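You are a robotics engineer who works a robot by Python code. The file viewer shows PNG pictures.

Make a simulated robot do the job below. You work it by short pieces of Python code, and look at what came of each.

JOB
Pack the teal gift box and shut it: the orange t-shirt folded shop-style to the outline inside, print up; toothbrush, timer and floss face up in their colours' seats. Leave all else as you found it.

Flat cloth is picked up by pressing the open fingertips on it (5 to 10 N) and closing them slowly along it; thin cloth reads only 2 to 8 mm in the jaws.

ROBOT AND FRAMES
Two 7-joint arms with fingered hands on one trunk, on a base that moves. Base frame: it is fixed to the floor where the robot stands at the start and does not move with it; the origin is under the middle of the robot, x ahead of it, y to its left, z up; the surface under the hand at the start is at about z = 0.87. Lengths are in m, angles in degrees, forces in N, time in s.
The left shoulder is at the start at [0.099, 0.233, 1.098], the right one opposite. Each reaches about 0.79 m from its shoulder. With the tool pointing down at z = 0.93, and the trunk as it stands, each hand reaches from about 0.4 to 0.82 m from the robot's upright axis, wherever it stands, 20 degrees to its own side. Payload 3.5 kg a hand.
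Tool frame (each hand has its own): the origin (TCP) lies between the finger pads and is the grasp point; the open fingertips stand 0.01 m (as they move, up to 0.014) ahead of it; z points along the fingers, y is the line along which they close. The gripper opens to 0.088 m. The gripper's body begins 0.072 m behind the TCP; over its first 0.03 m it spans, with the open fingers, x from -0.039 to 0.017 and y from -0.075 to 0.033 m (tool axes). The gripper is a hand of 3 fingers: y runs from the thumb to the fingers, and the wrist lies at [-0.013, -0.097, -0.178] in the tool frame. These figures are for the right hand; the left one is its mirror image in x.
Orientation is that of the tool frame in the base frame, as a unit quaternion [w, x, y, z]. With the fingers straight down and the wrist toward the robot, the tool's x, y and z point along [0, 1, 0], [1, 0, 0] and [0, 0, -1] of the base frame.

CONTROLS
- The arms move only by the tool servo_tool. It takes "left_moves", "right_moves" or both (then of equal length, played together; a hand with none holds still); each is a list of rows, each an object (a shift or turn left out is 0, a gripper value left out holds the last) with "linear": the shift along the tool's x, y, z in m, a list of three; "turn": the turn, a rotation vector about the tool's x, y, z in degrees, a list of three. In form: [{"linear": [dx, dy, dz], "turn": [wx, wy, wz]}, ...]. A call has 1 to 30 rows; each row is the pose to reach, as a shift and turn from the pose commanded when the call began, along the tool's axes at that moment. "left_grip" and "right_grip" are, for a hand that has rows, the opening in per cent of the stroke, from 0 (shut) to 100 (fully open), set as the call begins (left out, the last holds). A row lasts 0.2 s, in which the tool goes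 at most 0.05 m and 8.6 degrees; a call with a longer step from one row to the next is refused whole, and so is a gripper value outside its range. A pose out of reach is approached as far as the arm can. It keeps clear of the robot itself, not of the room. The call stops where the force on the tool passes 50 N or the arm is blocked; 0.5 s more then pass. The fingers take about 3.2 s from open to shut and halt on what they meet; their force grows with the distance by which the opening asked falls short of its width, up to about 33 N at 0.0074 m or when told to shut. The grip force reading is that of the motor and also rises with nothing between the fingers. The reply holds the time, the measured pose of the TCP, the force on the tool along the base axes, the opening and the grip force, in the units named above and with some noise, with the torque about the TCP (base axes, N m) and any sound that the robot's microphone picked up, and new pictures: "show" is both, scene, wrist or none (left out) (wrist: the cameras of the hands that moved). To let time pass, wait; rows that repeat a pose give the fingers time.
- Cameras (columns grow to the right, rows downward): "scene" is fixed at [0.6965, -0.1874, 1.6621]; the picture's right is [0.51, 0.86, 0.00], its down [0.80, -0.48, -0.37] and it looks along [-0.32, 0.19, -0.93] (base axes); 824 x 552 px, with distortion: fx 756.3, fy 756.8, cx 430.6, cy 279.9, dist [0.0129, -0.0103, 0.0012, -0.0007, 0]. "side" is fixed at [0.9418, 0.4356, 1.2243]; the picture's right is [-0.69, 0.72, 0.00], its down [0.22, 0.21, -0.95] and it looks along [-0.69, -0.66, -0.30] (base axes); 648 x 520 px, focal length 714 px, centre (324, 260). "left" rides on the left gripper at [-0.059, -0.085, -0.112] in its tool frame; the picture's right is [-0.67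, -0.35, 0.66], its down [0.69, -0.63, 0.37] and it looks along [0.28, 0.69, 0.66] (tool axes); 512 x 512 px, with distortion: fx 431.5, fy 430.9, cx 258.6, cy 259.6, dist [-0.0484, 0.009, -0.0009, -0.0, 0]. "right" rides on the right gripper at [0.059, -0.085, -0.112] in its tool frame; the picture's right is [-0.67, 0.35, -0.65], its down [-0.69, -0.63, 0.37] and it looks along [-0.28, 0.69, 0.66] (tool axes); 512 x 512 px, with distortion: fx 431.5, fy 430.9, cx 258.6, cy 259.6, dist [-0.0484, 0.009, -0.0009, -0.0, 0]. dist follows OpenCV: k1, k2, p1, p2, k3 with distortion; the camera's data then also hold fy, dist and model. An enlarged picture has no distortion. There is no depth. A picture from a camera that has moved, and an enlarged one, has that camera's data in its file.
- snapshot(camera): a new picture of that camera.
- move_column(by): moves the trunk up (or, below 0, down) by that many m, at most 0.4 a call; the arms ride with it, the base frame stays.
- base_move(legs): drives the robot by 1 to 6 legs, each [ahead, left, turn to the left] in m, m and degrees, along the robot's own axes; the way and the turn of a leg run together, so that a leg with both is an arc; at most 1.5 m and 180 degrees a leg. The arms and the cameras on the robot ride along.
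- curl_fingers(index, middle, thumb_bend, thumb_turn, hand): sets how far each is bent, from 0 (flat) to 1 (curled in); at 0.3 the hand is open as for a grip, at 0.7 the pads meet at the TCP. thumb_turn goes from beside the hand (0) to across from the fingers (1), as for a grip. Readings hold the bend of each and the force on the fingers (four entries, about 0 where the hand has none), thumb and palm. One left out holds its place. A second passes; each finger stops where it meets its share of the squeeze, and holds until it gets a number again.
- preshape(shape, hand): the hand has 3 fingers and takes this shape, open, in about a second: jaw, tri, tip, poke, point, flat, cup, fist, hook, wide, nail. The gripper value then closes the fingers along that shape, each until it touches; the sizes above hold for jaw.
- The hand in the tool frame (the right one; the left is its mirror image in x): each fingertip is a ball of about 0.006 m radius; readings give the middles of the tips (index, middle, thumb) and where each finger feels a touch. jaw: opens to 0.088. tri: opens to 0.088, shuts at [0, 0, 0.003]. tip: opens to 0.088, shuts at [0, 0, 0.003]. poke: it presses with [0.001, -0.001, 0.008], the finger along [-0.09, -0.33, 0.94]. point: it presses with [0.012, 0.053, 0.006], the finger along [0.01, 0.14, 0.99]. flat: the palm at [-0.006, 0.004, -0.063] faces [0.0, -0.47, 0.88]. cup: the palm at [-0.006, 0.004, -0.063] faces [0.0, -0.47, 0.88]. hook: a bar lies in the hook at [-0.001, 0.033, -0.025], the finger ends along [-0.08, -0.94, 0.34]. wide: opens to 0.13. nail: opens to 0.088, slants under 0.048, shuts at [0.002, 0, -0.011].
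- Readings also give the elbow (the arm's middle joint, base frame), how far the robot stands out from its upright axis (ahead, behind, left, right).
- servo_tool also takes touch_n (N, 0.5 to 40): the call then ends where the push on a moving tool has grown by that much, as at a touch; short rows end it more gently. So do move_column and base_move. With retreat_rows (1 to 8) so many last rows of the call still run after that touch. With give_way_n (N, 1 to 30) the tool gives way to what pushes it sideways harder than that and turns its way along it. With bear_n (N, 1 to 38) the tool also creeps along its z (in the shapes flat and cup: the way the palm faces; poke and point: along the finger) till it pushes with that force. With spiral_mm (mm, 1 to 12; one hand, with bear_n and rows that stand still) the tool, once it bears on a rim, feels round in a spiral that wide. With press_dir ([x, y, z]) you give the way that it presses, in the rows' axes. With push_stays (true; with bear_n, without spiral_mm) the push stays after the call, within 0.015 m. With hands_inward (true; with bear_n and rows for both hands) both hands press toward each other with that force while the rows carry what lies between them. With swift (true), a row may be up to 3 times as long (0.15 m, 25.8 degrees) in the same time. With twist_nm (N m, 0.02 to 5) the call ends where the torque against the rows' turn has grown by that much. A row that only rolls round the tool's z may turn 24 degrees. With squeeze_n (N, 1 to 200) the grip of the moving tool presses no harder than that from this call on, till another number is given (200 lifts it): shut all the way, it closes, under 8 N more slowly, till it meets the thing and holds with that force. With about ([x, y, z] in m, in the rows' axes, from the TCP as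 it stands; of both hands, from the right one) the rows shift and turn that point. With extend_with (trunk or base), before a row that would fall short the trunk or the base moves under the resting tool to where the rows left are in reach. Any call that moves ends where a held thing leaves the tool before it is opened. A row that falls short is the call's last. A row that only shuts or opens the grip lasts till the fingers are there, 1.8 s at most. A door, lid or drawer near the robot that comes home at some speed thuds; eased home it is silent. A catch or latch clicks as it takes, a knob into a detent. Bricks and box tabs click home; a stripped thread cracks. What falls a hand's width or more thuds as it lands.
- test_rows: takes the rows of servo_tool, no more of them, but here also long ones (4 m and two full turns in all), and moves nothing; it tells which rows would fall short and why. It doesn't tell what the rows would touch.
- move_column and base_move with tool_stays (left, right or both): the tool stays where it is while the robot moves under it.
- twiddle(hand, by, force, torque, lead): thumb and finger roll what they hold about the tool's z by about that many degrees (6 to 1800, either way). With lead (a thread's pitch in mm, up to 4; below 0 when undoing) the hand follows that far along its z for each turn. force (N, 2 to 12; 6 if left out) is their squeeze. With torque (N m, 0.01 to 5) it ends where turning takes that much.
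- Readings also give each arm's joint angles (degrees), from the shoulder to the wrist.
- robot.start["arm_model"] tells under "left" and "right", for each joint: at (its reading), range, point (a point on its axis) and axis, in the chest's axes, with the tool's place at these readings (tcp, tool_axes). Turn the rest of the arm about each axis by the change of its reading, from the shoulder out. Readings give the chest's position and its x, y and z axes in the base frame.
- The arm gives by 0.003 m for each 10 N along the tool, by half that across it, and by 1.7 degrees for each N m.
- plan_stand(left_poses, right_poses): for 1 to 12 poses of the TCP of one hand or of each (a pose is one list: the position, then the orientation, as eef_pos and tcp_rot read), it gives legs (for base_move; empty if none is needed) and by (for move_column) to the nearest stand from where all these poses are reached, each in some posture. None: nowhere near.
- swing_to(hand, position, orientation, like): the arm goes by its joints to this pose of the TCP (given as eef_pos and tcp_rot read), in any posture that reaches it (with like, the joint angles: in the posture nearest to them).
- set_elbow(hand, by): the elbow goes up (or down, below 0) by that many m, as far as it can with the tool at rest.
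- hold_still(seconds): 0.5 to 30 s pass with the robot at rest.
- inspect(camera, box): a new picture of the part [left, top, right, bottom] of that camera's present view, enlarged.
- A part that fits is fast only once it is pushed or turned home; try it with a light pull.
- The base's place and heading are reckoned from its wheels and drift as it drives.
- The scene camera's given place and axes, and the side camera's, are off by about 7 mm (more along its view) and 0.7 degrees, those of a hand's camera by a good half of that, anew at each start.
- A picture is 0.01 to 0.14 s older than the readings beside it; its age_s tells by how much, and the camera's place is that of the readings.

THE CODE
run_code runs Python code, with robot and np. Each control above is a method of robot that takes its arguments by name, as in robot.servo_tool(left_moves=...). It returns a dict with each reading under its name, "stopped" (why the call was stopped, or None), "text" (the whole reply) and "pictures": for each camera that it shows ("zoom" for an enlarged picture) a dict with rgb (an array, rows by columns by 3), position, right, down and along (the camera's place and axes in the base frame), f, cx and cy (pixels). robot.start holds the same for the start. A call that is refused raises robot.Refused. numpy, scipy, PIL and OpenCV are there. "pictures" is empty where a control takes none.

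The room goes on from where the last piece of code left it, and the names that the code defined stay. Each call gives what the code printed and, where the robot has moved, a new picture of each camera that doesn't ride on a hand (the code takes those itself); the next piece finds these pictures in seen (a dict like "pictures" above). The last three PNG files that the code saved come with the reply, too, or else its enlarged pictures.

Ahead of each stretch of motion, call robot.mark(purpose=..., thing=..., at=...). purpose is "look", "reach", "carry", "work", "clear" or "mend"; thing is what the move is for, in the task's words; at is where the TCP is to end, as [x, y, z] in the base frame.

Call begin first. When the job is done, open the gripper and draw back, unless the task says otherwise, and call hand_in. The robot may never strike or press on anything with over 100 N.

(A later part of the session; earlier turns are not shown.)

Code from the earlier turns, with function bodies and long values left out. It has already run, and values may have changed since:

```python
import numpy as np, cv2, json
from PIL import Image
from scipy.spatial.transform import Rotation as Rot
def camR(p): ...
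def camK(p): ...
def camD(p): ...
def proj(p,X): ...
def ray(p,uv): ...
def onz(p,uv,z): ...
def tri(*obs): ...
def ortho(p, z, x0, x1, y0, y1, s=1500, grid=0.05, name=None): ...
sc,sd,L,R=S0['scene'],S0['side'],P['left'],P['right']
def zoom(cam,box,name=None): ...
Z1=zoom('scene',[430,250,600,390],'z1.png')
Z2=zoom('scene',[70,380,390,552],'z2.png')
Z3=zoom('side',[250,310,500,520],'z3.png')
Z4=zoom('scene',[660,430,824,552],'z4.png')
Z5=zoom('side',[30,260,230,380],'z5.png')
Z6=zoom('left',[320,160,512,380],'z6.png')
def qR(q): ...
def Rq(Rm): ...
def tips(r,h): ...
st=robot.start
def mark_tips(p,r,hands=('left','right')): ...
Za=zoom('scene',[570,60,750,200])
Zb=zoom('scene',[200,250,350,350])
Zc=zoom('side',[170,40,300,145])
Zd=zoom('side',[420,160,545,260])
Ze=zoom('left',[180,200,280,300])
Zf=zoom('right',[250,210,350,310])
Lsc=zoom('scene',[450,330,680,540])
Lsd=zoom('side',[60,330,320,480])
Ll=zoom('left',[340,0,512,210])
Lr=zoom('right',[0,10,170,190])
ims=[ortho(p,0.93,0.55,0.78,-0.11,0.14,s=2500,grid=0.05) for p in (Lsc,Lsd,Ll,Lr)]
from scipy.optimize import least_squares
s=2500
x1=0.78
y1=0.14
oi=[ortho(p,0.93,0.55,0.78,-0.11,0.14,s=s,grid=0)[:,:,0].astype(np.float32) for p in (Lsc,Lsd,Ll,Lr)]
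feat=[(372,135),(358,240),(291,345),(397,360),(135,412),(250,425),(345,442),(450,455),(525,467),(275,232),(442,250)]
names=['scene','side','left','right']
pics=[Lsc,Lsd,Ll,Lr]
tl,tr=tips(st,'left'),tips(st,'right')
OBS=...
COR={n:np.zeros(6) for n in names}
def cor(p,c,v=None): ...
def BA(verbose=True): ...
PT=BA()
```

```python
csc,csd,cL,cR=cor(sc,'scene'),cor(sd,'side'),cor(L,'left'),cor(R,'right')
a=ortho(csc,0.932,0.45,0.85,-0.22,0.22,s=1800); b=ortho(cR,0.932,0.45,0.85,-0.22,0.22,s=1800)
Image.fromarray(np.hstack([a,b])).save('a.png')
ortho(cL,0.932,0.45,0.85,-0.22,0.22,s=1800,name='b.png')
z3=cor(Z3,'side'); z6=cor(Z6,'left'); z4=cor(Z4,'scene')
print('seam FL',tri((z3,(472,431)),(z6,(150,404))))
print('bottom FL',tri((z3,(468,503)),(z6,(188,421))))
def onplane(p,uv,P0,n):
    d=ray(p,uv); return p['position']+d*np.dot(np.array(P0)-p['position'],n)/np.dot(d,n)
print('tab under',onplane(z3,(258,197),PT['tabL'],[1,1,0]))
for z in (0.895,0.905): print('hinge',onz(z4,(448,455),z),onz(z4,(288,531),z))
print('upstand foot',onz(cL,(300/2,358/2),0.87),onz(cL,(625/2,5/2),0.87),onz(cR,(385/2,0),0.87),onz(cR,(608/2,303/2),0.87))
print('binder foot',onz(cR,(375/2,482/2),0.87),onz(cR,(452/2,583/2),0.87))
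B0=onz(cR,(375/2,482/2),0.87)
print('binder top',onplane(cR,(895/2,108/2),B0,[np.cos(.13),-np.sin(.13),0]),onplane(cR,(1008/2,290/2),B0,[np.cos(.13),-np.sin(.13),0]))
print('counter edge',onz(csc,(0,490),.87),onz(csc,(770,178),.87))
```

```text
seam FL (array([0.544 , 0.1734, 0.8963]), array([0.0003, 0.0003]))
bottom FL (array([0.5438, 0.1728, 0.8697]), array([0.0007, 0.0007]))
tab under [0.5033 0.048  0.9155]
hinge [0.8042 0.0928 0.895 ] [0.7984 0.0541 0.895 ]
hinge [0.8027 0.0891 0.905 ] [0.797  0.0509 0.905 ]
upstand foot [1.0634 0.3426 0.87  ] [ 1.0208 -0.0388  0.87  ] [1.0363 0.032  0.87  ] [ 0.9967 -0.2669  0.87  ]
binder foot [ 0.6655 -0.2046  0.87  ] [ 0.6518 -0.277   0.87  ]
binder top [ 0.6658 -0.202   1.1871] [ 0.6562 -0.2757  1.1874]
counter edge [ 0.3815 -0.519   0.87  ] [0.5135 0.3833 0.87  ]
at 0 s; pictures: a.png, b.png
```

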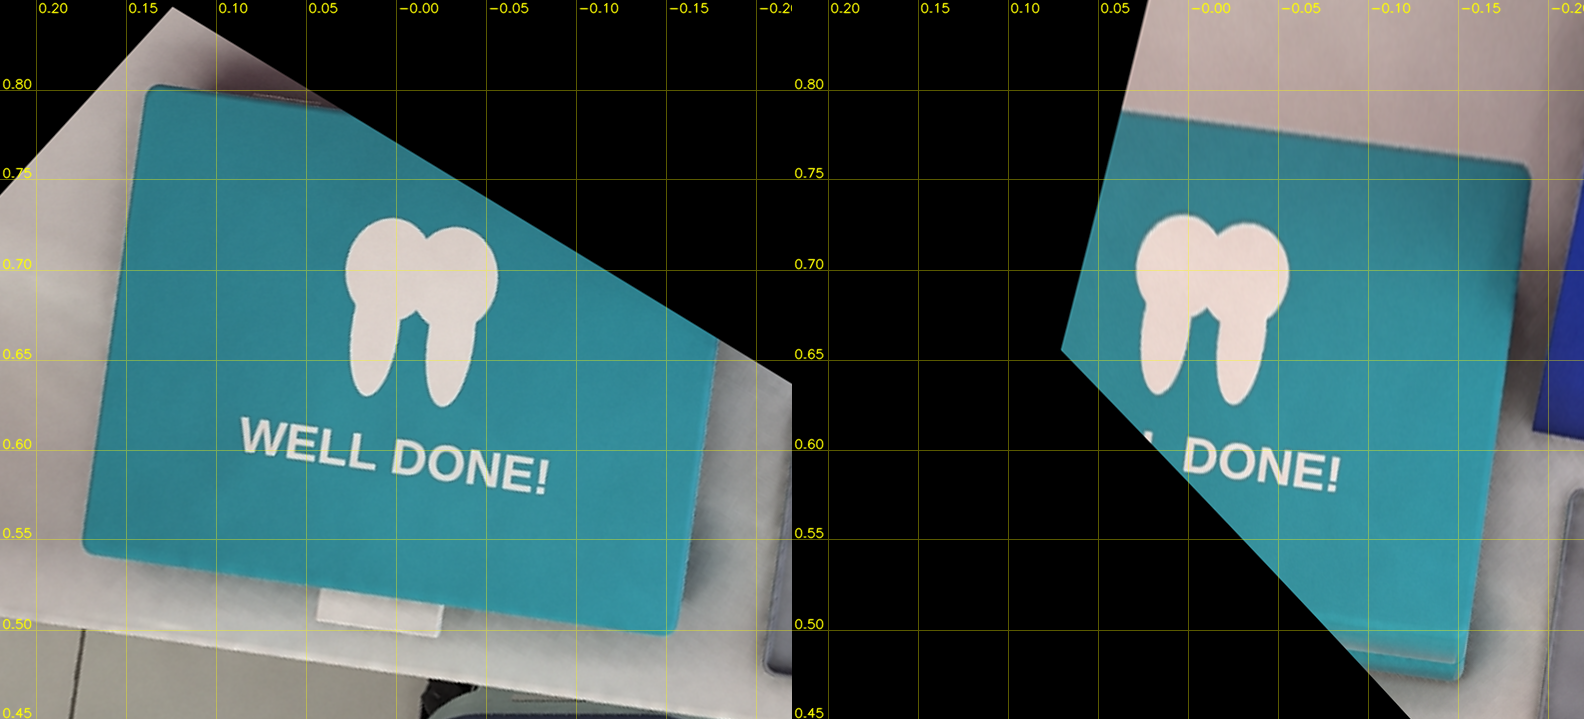

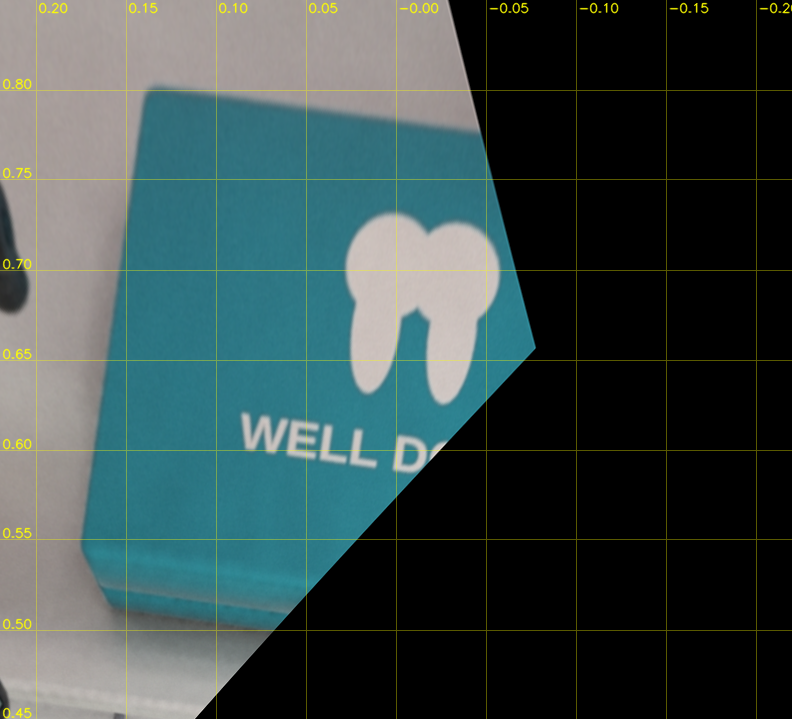

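```python
from scipy.spatial.transform import Slerp
from scipy.interpolate import PchipInterpolator, CubicSpline
LAST=dict(robot.start)
def upd(r):
    global LAST
    LAST={**LAST,**{k:v for k,v in r.items()}}; return r
def cur(h): return np.array(LAST[h+'_eef_pos'],float),qR(LAST[h+'_tcp_rot'])
def Rz(d): return Rot.from_euler('z',d,degrees=True).as_matrix()
def Rax(a,d): return Rot.from_rotvec(np.array(a,float)/np.linalg.norm(a)*np.radians(d)).as_matrix()
def ori(yaw,pitch=90,roll=0):
    t=np.radians(pitch); M=np.array([[0,1,0],[np.sin(t),0,np.cos(t)],[np.cos(t),0,-np.sin(t)]]).T
    return Rz(yaw)@M@Rz(roll)
def rows_of(h,poses,start=None):
    p0,R0=start or cur(h)
    return [{'linear':(R0.T@(np.array(p)-p0)).tolist(),'turn':np.degrees(Rot.from_matrix(R0.T@Rm).as_rotvec()).tolist()} for p,Rm in poses]
def ang(A,B): return np.degrees(np.linalg.norm(Rot.from_matrix(A.T@B).as_rotvec()))
def dense(wps,n=400):
    Pp=np.array([w[0] for w in wps],float); Rs=[w[1] for w in wps]
    d=[max(np.linalg.norm(Pp[i+1]-Pp[i]),ang(Rs[i],Rs[i+1])*.05/8.6,1e-4) for i in range(len(wps)-1)]
    t=np.r_[0,np.cumsum(d)]; tt=np.linspace(0,t[-1],n)
    pos=PchipInterpolator(t,Pp)(tt) if len(wps)>2 else Pp[0]+np.outer(tt/t[-1],Pp[1]-Pp[0])
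    return pos,Slerp(t,Rot.from_matrix(np.array(Rs)))(tt)
def path(h,wps,v=0.04,w=7.5,n=None,start=None,ease=True):
    pos,Rs=dense([start or cur(h)]+list(wps))
    ds=np.maximum(np.linalg.norm(np.diff(pos,axis=0),axis=1)/v,np.degrees((Rs[:-1].inv()*Rs[1:]).magnitude())/w)
    S=np.r_[0,np.cumsum(ds+1e-9)]
    if n is None: n=max(1,int(np.ceil(S[-1]+(1.6 if ease else 0))))
    wt=np.ones(n)
    if ease and n>=4: wt[0]=.55;wt[-1]=.35;wt[-2]=.8
    elif ease and n>=2: wt[-1]=.5
    k=np.interp(np.cumsum(wt)/wt.sum()*S[-1],S,np.arange(len(S)))
    sl=Slerp(np.arange(len(S)),Rs)
    return [(np.array([np.interp(x,np.arange(len(S)),pos[:,j]) for j in range(3)]),sl(min(x,len(S)-1)).as_matrix()) for x in k]
def brief(r,hs=('left','right')):
    print('t',r['clock'],'stopped:',r['stopped'])
    for h in hs:
        print(' ',h,np.array(r[h+'_eef_pos']),'F',r[h+'_ft_force'],'gap',r[h+'_finger_gap'],'grip',r[h+'_finger_force'],'ff',r[h+'_finger forces'],'q',r[h+'_joint angles'])
    known=('clock','left_','right_','trunk travel','robot x','stands out','chest ')
    for l in r['text'].split('\n'):
        if not l.startswith(known) or 'touch' in l: print('  >',l)
def go(left=None,right=None,lg=None,rg=None,**kw):
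    a={}
    if left is not None: a['left_moves']=rows_of('left',left)
    if right is not None: a['right_moves']=rows_of('right',right)
    if lg is not None: a['left_grip']=lg
    if rg is not None: a['right_grip']=rg
    r=upd(robot.servo_tool(**a,**kw)); brief(r,[h for h,x in (('left',left),('right',right)) if x is not None]); return r
def test(left=None,right=None):
    a={}
    if left is not None: a['left_moves']=rows_of('left',left)
    if right is not None: a['right_moves']=rows_of('right',right)
    r=robot.test_rows(**a); print(r['text']); return r
YAW=-8.1; U=Rz(YAW)@[1,0,0]; V=Rz(YAW)@[0,1,0]; Zv=np.array([0,0,1.])
BF=np.array([0.5185,0.010,0.]) # middle of box front
def B(u,v,z): return BF+u*U+v*V+z*Zv
HU,HZ=0.267,0.896
def lidpt(phi,du=-0.0115,z=0.918,v=0.0):
    return B(HU,v,HZ)+Rax(V,phi)@((du-HU)*U+(z-HZ)*Zv)
def lidori(phi,rel,side=0): return Rax(V,phi)@Rz(YAW+side)@ori(0,rel)
for side in (0,-20,-35):
  for rel0 in (20,30):
    ps=[(lidpt(0,-.06)+[0,0,.05],lidori(0,rel0+10,side)),(lidpt(0),lidori(0,rel0,side))]+[(lidpt(f),lidori(f,rel0-(rel0+25)*f/110,side*(1-f/110))) for f in range(10,121,10)]
    print(side,rel0); r=test(left=ps)
print(r.keys())
```

```text
0 20
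left hand would fall short: row 1, 11, 12, 13, 14 (row 1: joint 4, 6 at its end (1 is at the shoulder); short by 0.089 m and 31.0 degrees; no clear posture reaches the last pose from here; it does with the base 0.45 m ahead and 0.0 to the left; with extend_with the robot looks for a place from which the rows are in reach)
left fingertips at the last pose, as now bent (base frame): [[0.986, -0.062, 1.126], [0.989, -0.048, 1.125], [0.889, -0.043, 1.129]]
0 30
left hand would fall short: row 11, 12, 13, 14 (row 11: the arm is stretched; short by 0.05 m and 5.0 degrees; no clear posture reaches the last pose from here; it does with the base 0.45 m ahead and 0.0 to the left; with extend_with the robot looks for a place from which the rows are in reach)
left fingertips at the last pose, as now bent (base frame): [[0.986, -0.062, 1.127], [0.989, -0.048, 1.126], [0.889, -0.043, 1.128]]
-20 20
left hand would fall short: row 1, 2, 3, 11, 12, 13, 14 (row 1: joint 4 at its end (1 is at the shoulder); short by 0.101 m and 37.0 degrees; no clear posture reaches the last pose from here; it does with the base 0.45 m ahead and 0.0 to the left; with extend_with the robot looks for a place from which the rows are in reach)
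left fingertips at the last pose, as now bent (base frame): [[0.986, -0.063, 1.126], [0.989, -0.049, 1.126], [0.889, -0.042, 1.129]]
-20 30
left hand would fall short: row 1, 2, 11, 12, 13, 14 (row 1: joint 4 at its end (1 is at the shoulder); short by 0.082 m and 26.0 degrees; no clear posture reaches the last pose from here; it does with the base 0.45 m ahead and 0.0 to the left; with extend_with the robot looks for a place from which the rows are in reach)
left fingertips at the last pose, as now bent (base frame): [[0.986, -0.063, 1.127], [0.989, -0.049, 1.126], [0.889, -0.042, 1.128]]
-35 20
left hand would fall short: row 1, 2, 11, 12, 13, 14 (row 1: joint 4 at its end (1 is at the shoulder); short by 0.097 m and 39.0 degrees; no clear posture reaches the last pose from here; it does with the base 0.45 m ahead and 0.0 to the left; with extend_with the robot looks for a place from which the rows are in reach)
left fingertips at the last pose, as now bent (base frame): [[0.985, -0.063, 1.126], [0.989, -0.05, 1.126], [0.889, -0.042, 1.129]]
-35 30
left hand would fall short: row 1, 11, 12, 13, 14 (row 1: the arm would meet the robot's body; short by 0.066 m and 24.0 degrees; no clear posture reaches the last pose from here; it does with the base 0.45 m ahead and 0.0 to the left; with extend_with the robot looks for a place from which the rows are in reach)
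left fingertips at the last pose, as now bent (base frame): [[0.985, -0.063, 1.127], [0.989, -0.05, 1.127], [0.889, -0.042, 1.128]]
dict_keys(['stopped', 'text', 'left hand would fall short', 'left fingertips at the last pose, as now bent (base frame)', 'pictures'])
at 0 s; pictures: scene, side
```

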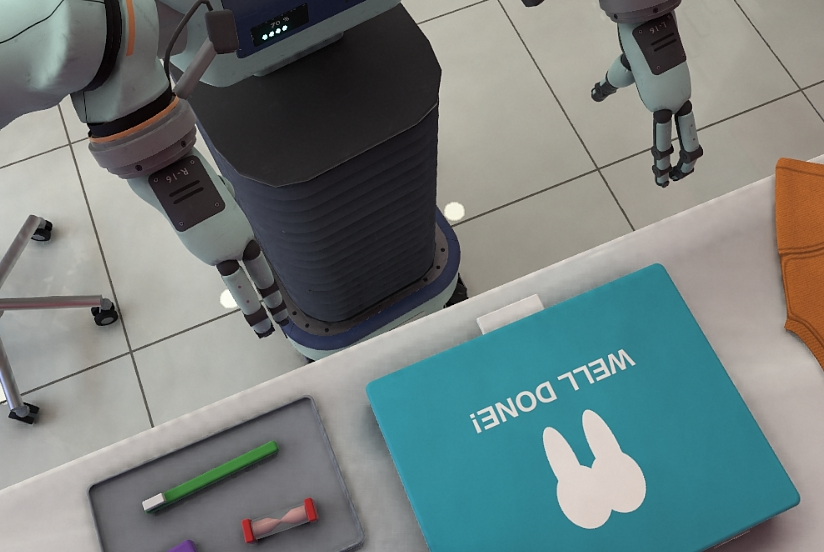

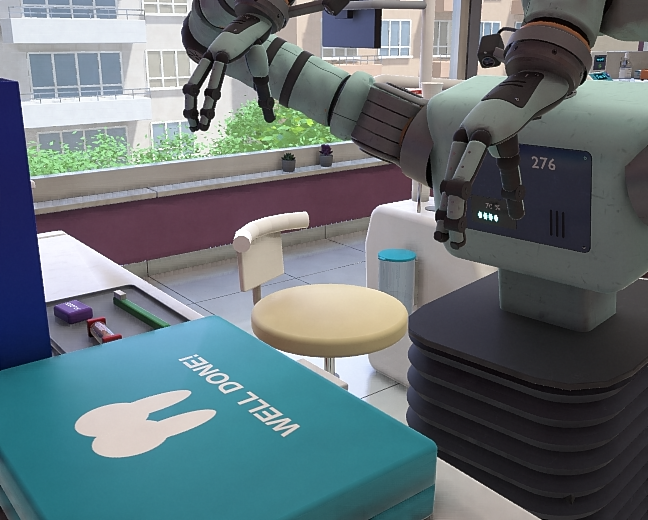

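```python
AM=robot.start['arm_model']
def fk_chest(h,q):
    m=AM[h]; Rm=np.eye(3); t=np.zeros(3); pts=[];ax=[]
    for a,p0,q0,qi in zip(m['axis'],m['point'],m['at'],q):
        a=np.array(a);p0=np.array(p0); pts.append(Rm@p0+t); ax.append(Rm@a)
        th=np.radians(qi-q0); K=np.array([[0,-a[2],a[1]],[a[2],0,-a[0]],[-a[1],a[0],0]])/np.linalg.norm(a)
        Rj=np.eye(3)+np.sin(th)*K+(1-np.cos(th))*K@K
        t=Rm@(p0-Rj@p0)+t; Rm=Rm@Rj
    return Rm@np.array(m['tcp'])+t,Rm@np.array(m['tool_axes']).T,np.array(pts),np.array(ax)
def chest_now(): return np.array(LAST['chest position']),np.array(LAST['chest axes']).T
C0=chest_now()
def chest_at(bx,by,hd,dz=0): return Rz(hd)@(C0[0]+[0,0,dz])+[bx,by,0],Rz(hd)@C0[1]
def fk(h,q,ch=None):
    c,Rc=ch or chest_now(); p,Rm,pts,ax=fk_chest(h,q); return c+Rc@p,Rc@Rm,c+pts@Rc.T
for h in ('left','right'):
    p,Rm,pts=fk(h,LAST[h+'_joint angles']); print(p,ang(Rm,cur(h)[1]));print(pts)
def ik(h,p,Rm,q0,ch=None,it=60):
    c,Rc=ch or chest_now(); pt=Rc.T@(np.array(p)-c); Rt=Rc.T@Rm; q=np.array(q0,float); rg=np.array(AM[h]['range']); lo,hi=rg[:,0]+2,rg[:,1]-2
    for i in range(it):
        pp,RR,pts,ax=fk_chest(h,q); e=np.r_[pt-pp,.2*Rot.from_matrix(Rt@RR.T).as_rotvec()]
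        if np.linalg.norm(e)<3e-4: break
        J=np.vstack([np.cross(ax,pp-pts).T,.2*ax.T])
        for _ in range(3):
            dq=np.degrees(J.T@np.linalg.solve(J@J.T+2e-4*np.eye(6),e))
            bad=((q<=lo)&(dq<0))|((q>=hi)&(dq>0))
            if not bad.any(): break
            J[:,bad]=0
        dq*=min(1,12/np.abs(dq).max()); q=np.clip(q+dq,lo,hi)
    return q,np.linalg.norm(e)
def ikpath(h,ps,ch=None,q0=None):
    q=np.array(q0 if q0 is not None else LAST[h+'_joint angles']); out=[]
    for p,Rm in ps:
        q,e=ik(h,p,Rm,q,ch); out.append((q,e))
    return out
for st_ in [(0,0,0),(0.05,0,-8),(0.08,0.05,-8),(0.08,-0.1,-8),(0.1,-0.1,0),(0.08,0,-25),(0.06,-0.1,-25),(0.1,0.1,-30)]:
    ch=chest_at(*st_)
    ps=[(lidpt(0,-.04),lidori(0,40)),(lidpt(0),lidori(0,40))]+[(lidpt(f),lidori(f,40-85*f/110)) for f in (30,60,90,100,110,120)]
    o=ikpath('left',ps,ch); print(st_,[round(e,3) for q,e in o],o[1][0].round(0),o[-2][0].round(0))
```

```text
[0.4606 0.1526 1.0882] 0.36166209724088266
[[0.0746 0.173  1.078 ]
 [0.0986 0.2327 1.0981]
 [0.1535 0.2996 1.1238]
 [0.2991 0.4366 1.1965]
 [0.3363 0.354  1.2282]
 [0.3631 0.1652 1.2657]
 [0.3964 0.1652 1.2219]]
[ 0.4198 -0.1962  1.1357] 0.2183714986959485
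[[ 0.0746 -0.173   1.0779]
 [ 0.0979 -0.2318  1.1013]
 [ 0.1349 -0.3077  1.1335]
 [ 0.2384 -0.4692  1.2257]
 [ 0.279  -0.3923  1.2663]
 [ 0.3228 -0.2089  1.3135]
 [ 0.3559 -0.2089  1.2696]]
(0, 0, 0) [np.float64(0.0), np.float64(0.0), np.float64(0.0), np.float64(0.0), np.float64(0.019), np.float64(0.065), np.float64(0.113), np.float64(0.155)] [  84.   39.  -90.  128.   26. -125.  145.] [117.  14. -96.  18.  92. -36.  48.]
(0.05, 0, -8) [np.float64(0.002), np.float64(0.0), np.float64(0.0), np.float64(0.0), np.float64(0.0), np.float64(0.0), np.float64(0.031), np.float64(0.066)] [  9.   1. -37. 139. -30. -69.  50.] [117.  12.  11.   6.   4. -52.  33.]
(0.08, 0.05, -8) [np.float64(0.0), np.float64(0.0), np.float64(0.0), np.float64(0.0), np.float64(0.0), np.float64(0.0), np.float64(0.025), np.float64(0.059)] [  63.   27.  -79.  136.   28. -156.  143.] [120.  10. -53.   6.  60. -54.  45.]
(0.08, -0.1, -8) [np.float64(0.054), np.float64(0.043), np.float64(0.052), np.float64(0.0), np.float64(0.0), np.float64(0.0), np.float64(0.0), np.float64(0.017)] [-21. -21. -19. 142.   1. -22. -16.] [101.  15.  16.  41.  18. -79.  27.]
(0.1, -0.1, 0) [np.float64(0.045), np.float64(0.032), np.float64(0.037), np.float64(0.0), np.float64(0.0), np.float64(0.0), np.float64(0.0), np.float64(0.029)] [-21. -21. -27. 142.   3. -29. -18.] [109.   9.  11.  28.  18. -71.  28.]
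(0.08, 0, -25) [np.float64(0.042), np.float64(0.036), np.float64(0.056), np.float64(0.0), np.float64(0.0), np.float64(0.0), np.float64(0.0), np.float64(0.0)] [-28. -21. -34. 142. -74. -29.  50.] [ 94.  14.  32.  62.   4. -92.  27.]
(0.06, -0.1, -25) [np.float64(0.075), np.float64(0.068), np.float64(0.141), np.float64(0.07), np.float64(0.047), np.float64(0.037), np.float64(0.027), np.float64(0.014)] [ -30.  -21.   -4.  142. -162.    1.  148.] [  91.   57.  -22.   55. -162.   85.  170.]
(0.1, 0.1, -30) [np.float64(0.123), np.float64(0.119), np.float64(0.037), np.float64(0.0), np.float64(0.0), np.float64(0.0), np.float64(0.0), np.float64(0.0)] [ 168.   19. -135.  142.   96.  -77.  170.] [ 135.   51. -122.   60.   94.  -58.   84.]
at 0 s; pictures: none, as the robot has not moved
```

```python
print('platform FR',tri((csc,(278,187)),(csd,(409,335))))
print('platform FL',tri((csc,(420,120)),(csd,(560,390))))
for z in (0.15,0.2,0.25): print('bumper',z,onz(csc,(390,325),z),onz(csc,(455,275),z),onz(csc,(320,352),z))
# drawer handle seen from left cam and right cam
for z in (0.76,0.79,0.82): print('handle',z,onz(cL,(920/2,900/2),z),onz(cL,(898/2,835/2),z),onz(cR,(75/2,962/2),z),onz(cR,(122/2,925/2),z))
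def pl(ps): return [list(map(float,p))+Rq(Rm) for p,Rm in ps]
ps=[(lidpt(0,-.04),lidori(0,35)),(lidpt(0),lidori(0,35))]+[(lidpt(f),lidori(f,35-70*f/110)) for f in (30,60,90,100,110)]
print(robot.plan_stand(left_poses=pl(ps))['text'])
print(robot.plan_stand(right_poses=pl(ps))['text'])
```

```text
platform FR (array([ 0.1897, -0.1166,  0.8221]), array([0.0005, 0.0005]))
platform FL (array([0.1821, 0.0988, 0.8075]), array([0.0082, 0.0082]))
bumper 0.15 [ 0.206 -0.007  0.15 ] [0.1813 0.1699 0.15  ] [ 0.181  -0.1605  0.15  ]
bumper 0.2 [ 0.222 -0.013  0.2  ] [0.1981 0.158  0.2   ] [ 0.1978 -0.1614  0.2   ]
bumper 0.25 [ 0.238  -0.0191  0.25  ] [0.2149 0.1461 0.25  ] [ 0.2146 -0.1624  0.25  ]
handle 0.76 [0.4724 0.1999 0.76  ] [0.5    0.1904 0.76  ] [ 0.4102 -0.2541  0.76  ] [ 0.4345 -0.2626  0.76  ]
handle 0.79 [0.466  0.1927 0.79  ] [0.4916 0.1839 0.79  ] [ 0.4059 -0.2466  0.79  ] [ 0.4287 -0.2546  0.79  ]
handle 0.82 [0.4596 0.1855 0.82  ] [0.4833 0.1774 0.82  ] [ 0.4015 -0.2391  0.82  ] [ 0.4228 -0.2465  0.82  ]
legs: [[0.15, 0.075, 0.0], [0.0, 0.0, -30.0]]
by: 0.1
legs: [[0.15, 0.15, 0.0], [0.0, 0.0, 15.0]]
by: 0.2
at 0 s; pictures: scene, side
```

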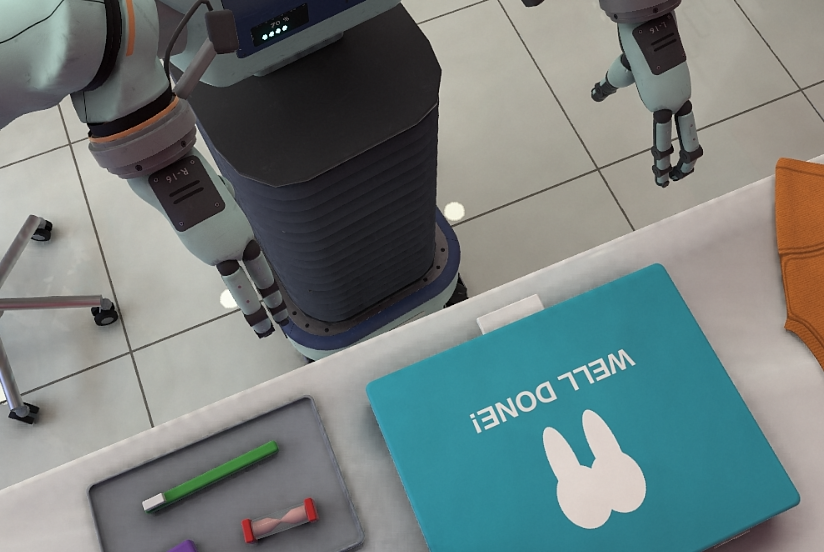

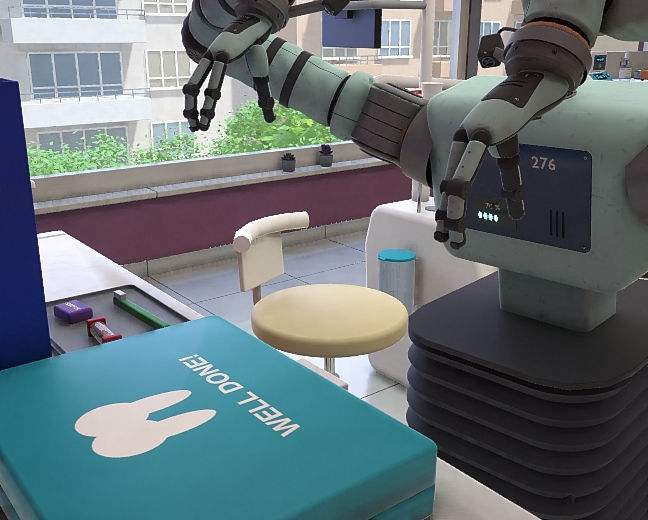

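```python
def tabpose(phi,rel,side=0,du=-0.0145,v=0.012): return (lidpt(phi,du,0.918,v),lidori(phi,rel,side))
for rel0,side in ((15,0),(20,0),(20,10),(22,-10),(25,0)):
    pre=tabpose(0,rel0,side,-0.04)
    ps=path('left',[(B(-0.055,0.05,0.97),lidori(0,rel0+25,side)),pre])
    ps=ps+[tabpose(0,rel0,side)]+[tabpose(f,rel0-(rel0+15)*f/70,side) for f in range(10,71,10)]
    print(rel0,side,len(ps)); r=robot.test_rows(left_moves=rows_of('left',ps)); print(r['text'].split('\n')[0])
```

```text
15 0 20
left hand would fall short: row 5, 6, 7, 8, 9, 10, 11, 12 (row 5: joint 4 at its end (1 is at the shoulder); short by 0.017 m and 6.0 degrees; another posture of the arm reaches the last pose; with extend_with the robot looks for a place from which the rows are in reach)
20 0 20
left hand would fall short: row 5, 6, 7, 8, 9, 10 (row 5: joint 4 at its end (1 is at the shoulder); short by 0.006 m and 2.0 degrees; another posture of the arm reaches the last pose; with extend_with the robot looks for a place from which the rows are in reach)
20 10 19
every row is in reach
22 -10 20
left hand would fall short: row 5, 6, 7, 8, 9, 10, 11, 12, 13 (row 5: joint 4 at its end (1 is at the shoulder); short by 0.008 m and 3.0 degrees; another posture of the arm reaches the last pose; with extend_with the robot looks for a place from which the rows are in reach)
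25 0 19
every row is in reach
at 0 s; pictures: scene, side
```

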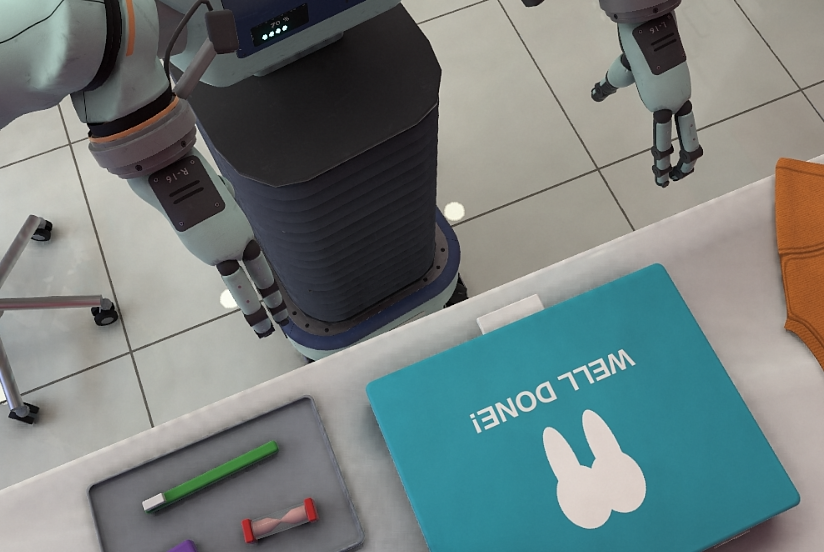

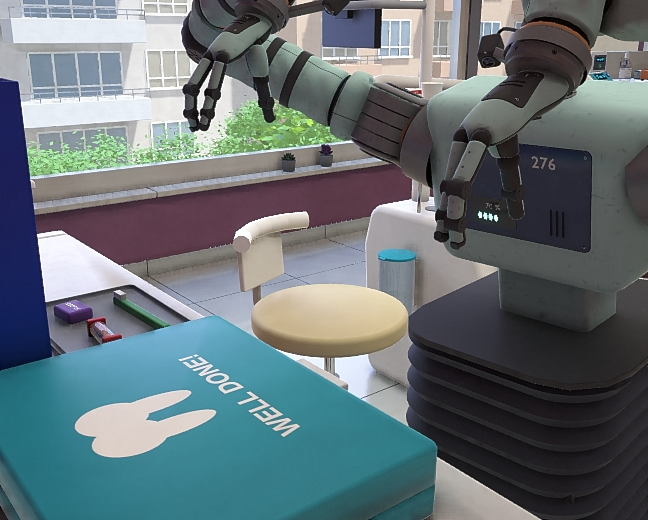

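```python
pre=tabpose(0,20,10,-0.04)
robot.mark(purpose='reach',thing='gift box lid tab',at=tabpose(0,20,10)[0].tolist())
ps=path('left',[(B(-0.055,0.05,0.97),lidori(0,45,10)),pre],w=7)
r=go(left=ps,lg=21,show='wrist')
print(r['left_fingertips'],tips(r,'left'))
W1=r['pictures']['left']; Image.fromarray(W1['rgb']).resize((1024,1024),Image.BICUBIC).save('a.png')
zz=zoom('scene',[430,230,600,370],'b.png'); zs=zoom('side',[270,310,420,430],'c.png')
```

```text
t 3.6 stopped: None
  left [0.4802 0.0279 0.9195] F [-1.6, 2.2, 2.2] gap 0.0187 grip 0.0 ff [0.1, 0.1, 0.0, 0.0, 0.0, 0.0] q [67.6, 30.8, -88.8, 122.4, 2.1, -143.5, 145.2]
  > left joints allow a turn about the tool's z of: [150.0, -70.0]
[[-0.0052, 0.0149, 0.0029], [0.0091, 0.0147, 0.0033], [-0.0001, -0.0168, 0.0024]] [[0.4881 0.023  0.9325]
 [0.488  0.0373 0.9322]
 [0.4768 0.0277 0.9029]]
at 4 s; pictures: scene, side, a.png, b.png, c.png
```

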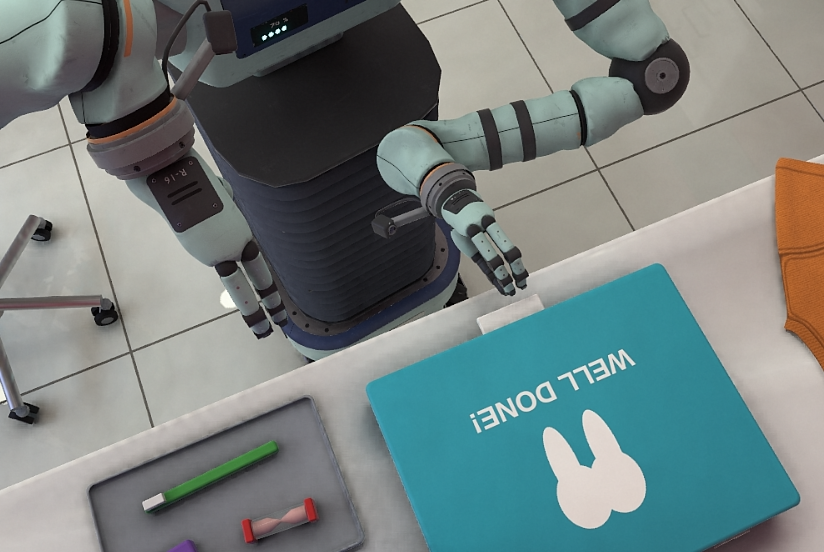

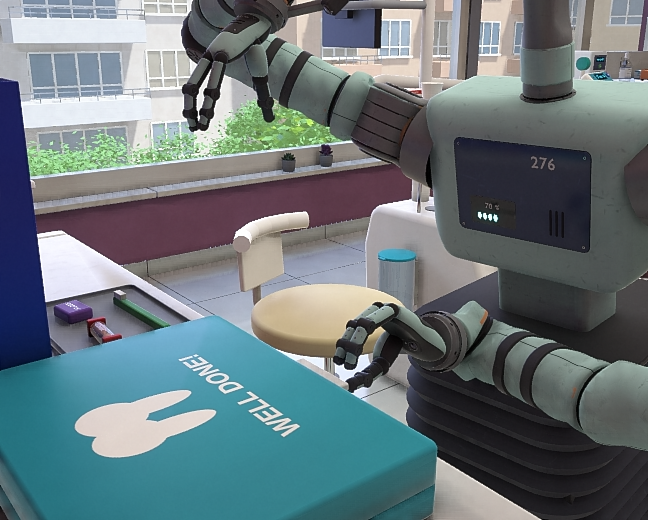

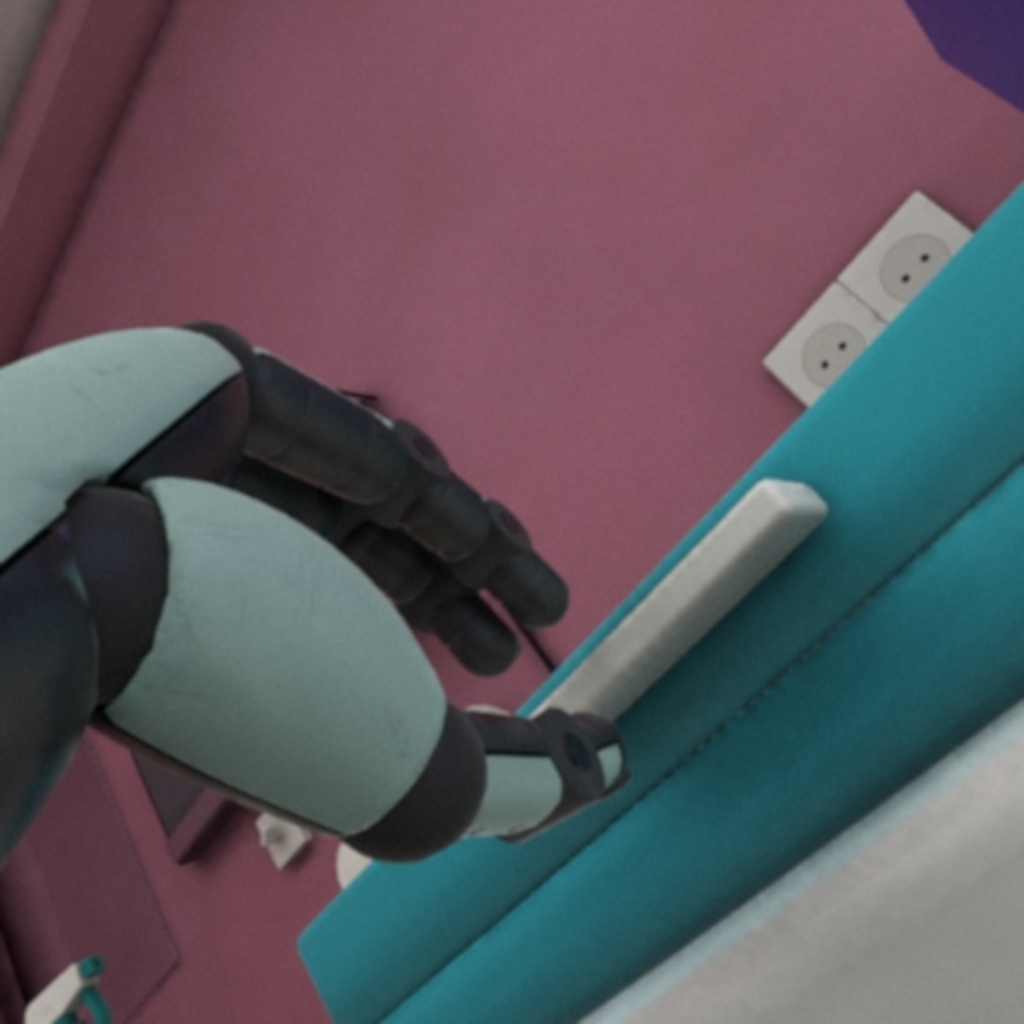

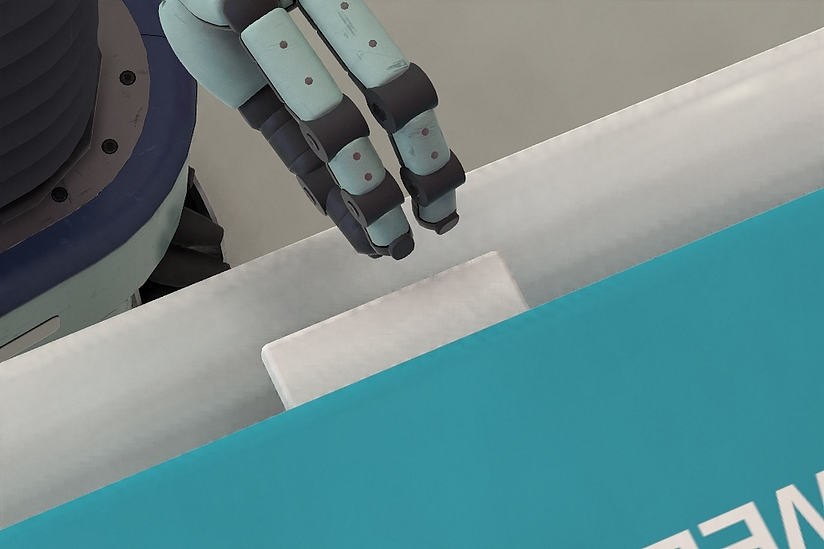

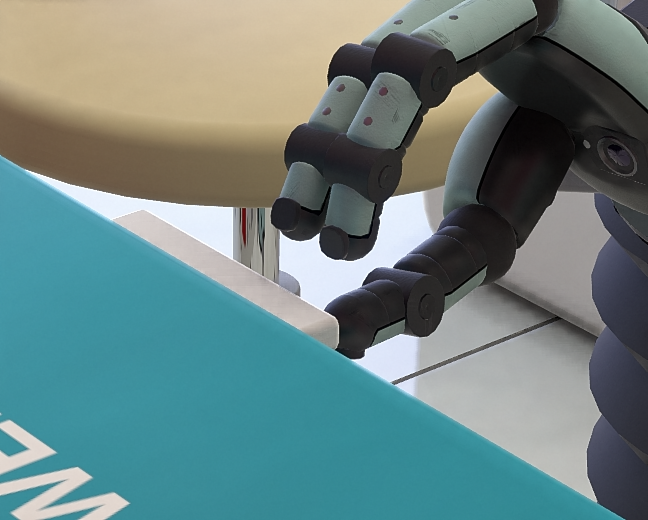

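```python
Image.fromarray(np.hstack([mark_tips(cor(zz,'scene'),LAST,['left'])[:520],mark_tips(cor(zs,'side'),LAST,['left'])])).save('a.png')
w=cor(W1,'left')
print('tabR top',tri((cor(Z1,'scene'),(263,268)),(w,(764/2,479/2))), 'tab root',onplane(w,(826/2,510/2),BF,U), 'tab front under',onplane(w,(781/2,503/2),BF-0.02*U,U))
print('seam',onplane(w,(1020/2,466/2),BF,U),onplane(w,(390/2,1018/2),BF,U),'foot',onplane(w,(1020/2,700/2),BF,U))
print([(t-BF)@U for t in tips(LAST,'left')])
```

```text
tabR top (array([ 0.4935, -0.0198,  0.921 ]), array([0., 0.])) tab root [ 0.5139 -0.0222  0.9147] tab front under [ 0.4942 -0.0191  0.9161]
seam [ 0.51   -0.0497  0.8975] [0.5386 0.151  0.8968] foot [ 0.5138 -0.0233  0.8698]
[np.float64(-0.03188346684547125), np.float64(-0.03401478609542026), np.float64(-0.043816866023600805)]
at 4 s; pictures: a.png
```

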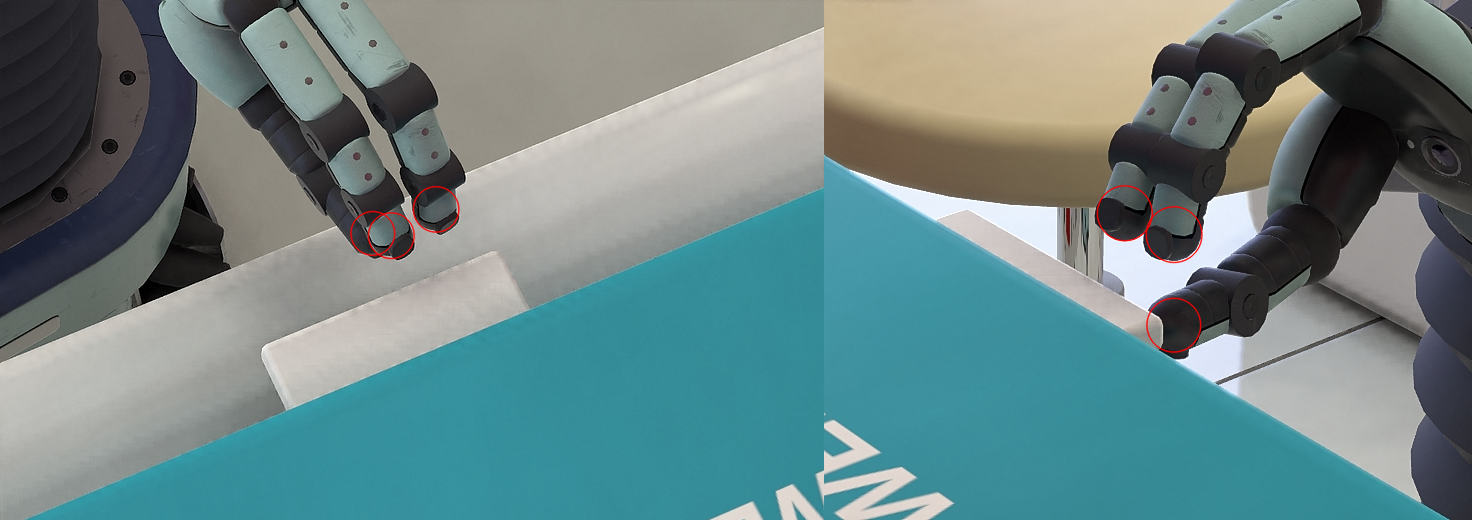

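```python
g=tabpose(0,20,10,-0.0155); g=(g[0]+[0,0,0.0005],g[1])
r=go(left=path('left',[g],n=3))
r=go(left=[cur('left')],lg=0,squeeze_n=6)
print([((t-BF)@U).round(4) for t in tips(LAST,'left')],tips(LAST,'left')[:,2])
zs=zoom('side',[270,310,420,430],'c.png')
```

```text
t 4.4 stopped: None
  left [0.5047 0.0238 0.9187] F [-0.8, 1.4, 2.3] gap 0.0187 grip 0.1 ff [0.0, 0.1, 0.1, 0.0, 0.1, 0.0] q [69.0, 31.0, -87.3, 118.4, 0.6, -137.4, 143.5]
  > left joints allow a turn about the tool's z of: [160.0, -70.0]
t 5.8 stopped: None
  left [0.5047 0.0238 0.9191] F [0.5, 1.6, 3.9] gap 0.0055 grip 5.9 ff [4.1, 2.8, 0.0, 0.0, 5.0, 0.1] q [69.1, 31.0, -87.4, 118.4, 0.6, -137.4, 143.5]
  > left_touch: [[-0.0058, 0.0049, 0.0047], [0.0084, 0.0052, 0.0049], [0.0004, -0.0056, -0.0006]]
  > left joints allow a turn about the tool's z of: [160.0, -70.0]
[np.float64(-0.0091), np.float64(-0.01), np.float64(-0.0161)] [0.9259 0.9258 0.9099]
at 6 s; pictures: scene, side, c.png
```

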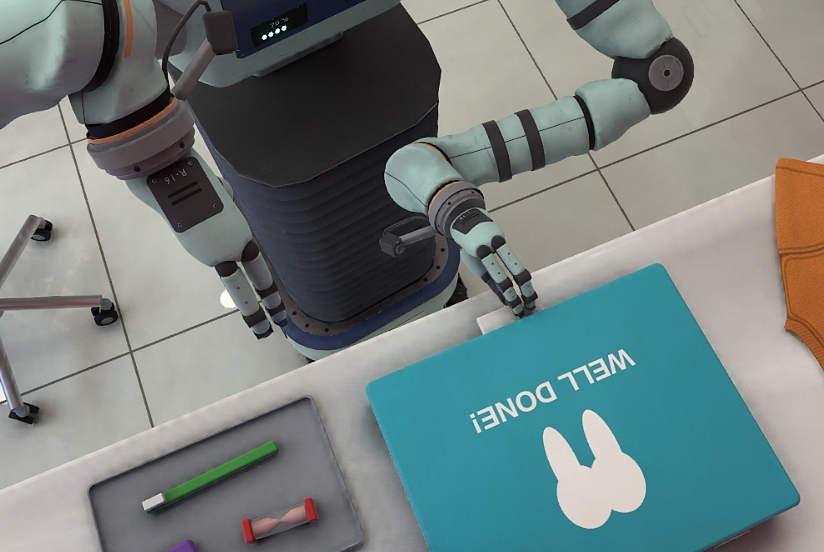

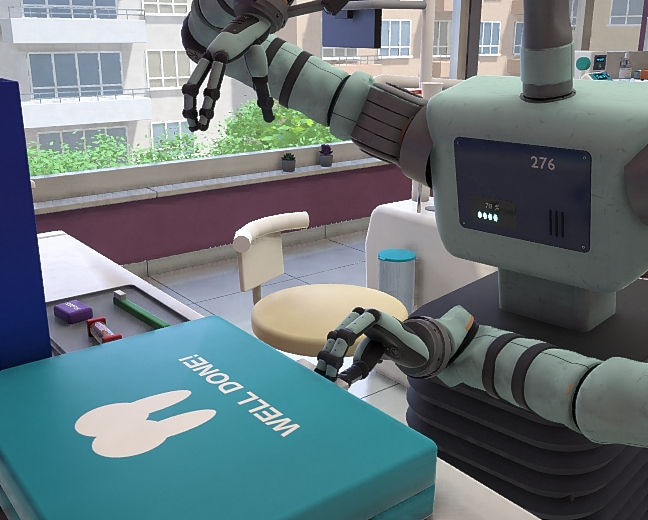

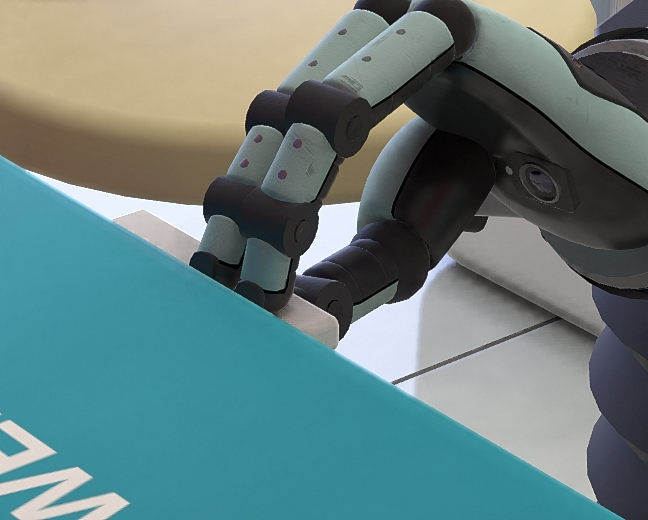

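```python
def openpose(f):
    rel=np.interp(f,[0,70,110],[20,-10,-22]); side=np.interp(f,[0,50,110],[10,0,-12])
    return tabpose(f,rel,side,-0.0152)
robot.mark(purpose='work',thing='gift box lid',at=openpose(65)[0].tolist())
r=go(left=[openpose(f) for f in (1,3,6,10,14,18,20)])
zs=zoom('side',[180,200,560,520],'c.png')
```

```text
t 7.7 stopped: None
  left [0.5298 0.0202 1.0126] F [1.5, -0.2, -2.9] gap 0.0055 grip 6.3 ff [1.8, 0.7, 0.0, 0.1, 5.8, 0.1] q [80.1, 37.8, -71.7, 129.1, 24.2, -128.9, 128.4]
  > left_touch: [[-0.0049, 0.0021, 0.0045], [0.0093, 0.0022, 0.0042], [-0.0001, -0.0058, 0.0009]]
  > left joints allow a turn about the tool's z of: [130.0, -80.0]
at 8 s; pictures: scene, side, c.png
```

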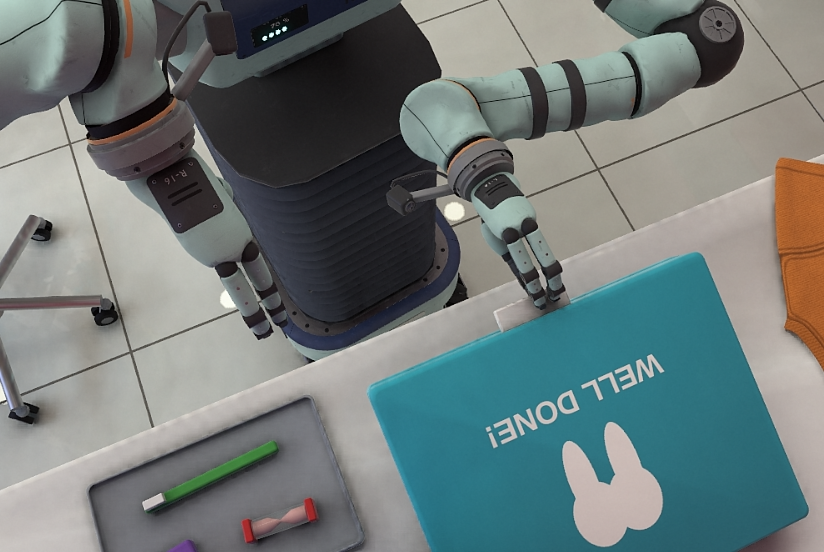

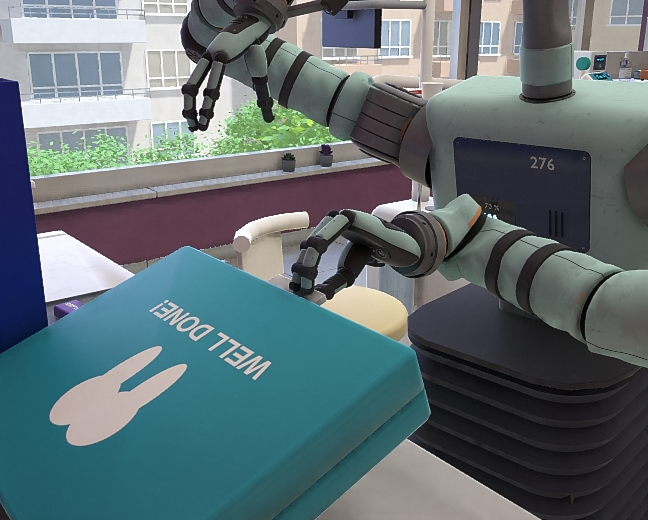

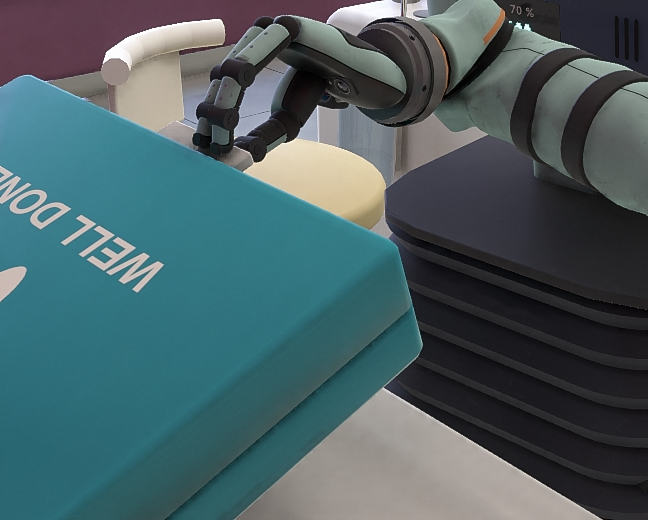

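```python
def snap(c,name=None,size=1024):
    p=robot.snapshot(camera=c)['pictures'][c]
    if name:
        im=Image.fromarray(p['rgb']); im.resize((size,int(size*im.height/im.width)),Image.BICUBIC).save(name)
    return cor(p,c)
w=snap('left','a.png'); w2=snap('right','b.png')
zs=zoom('side',[250,330,500,520],'c.png')
```

```text
at 8 s; pictures: a.png, b.png, c.png
```

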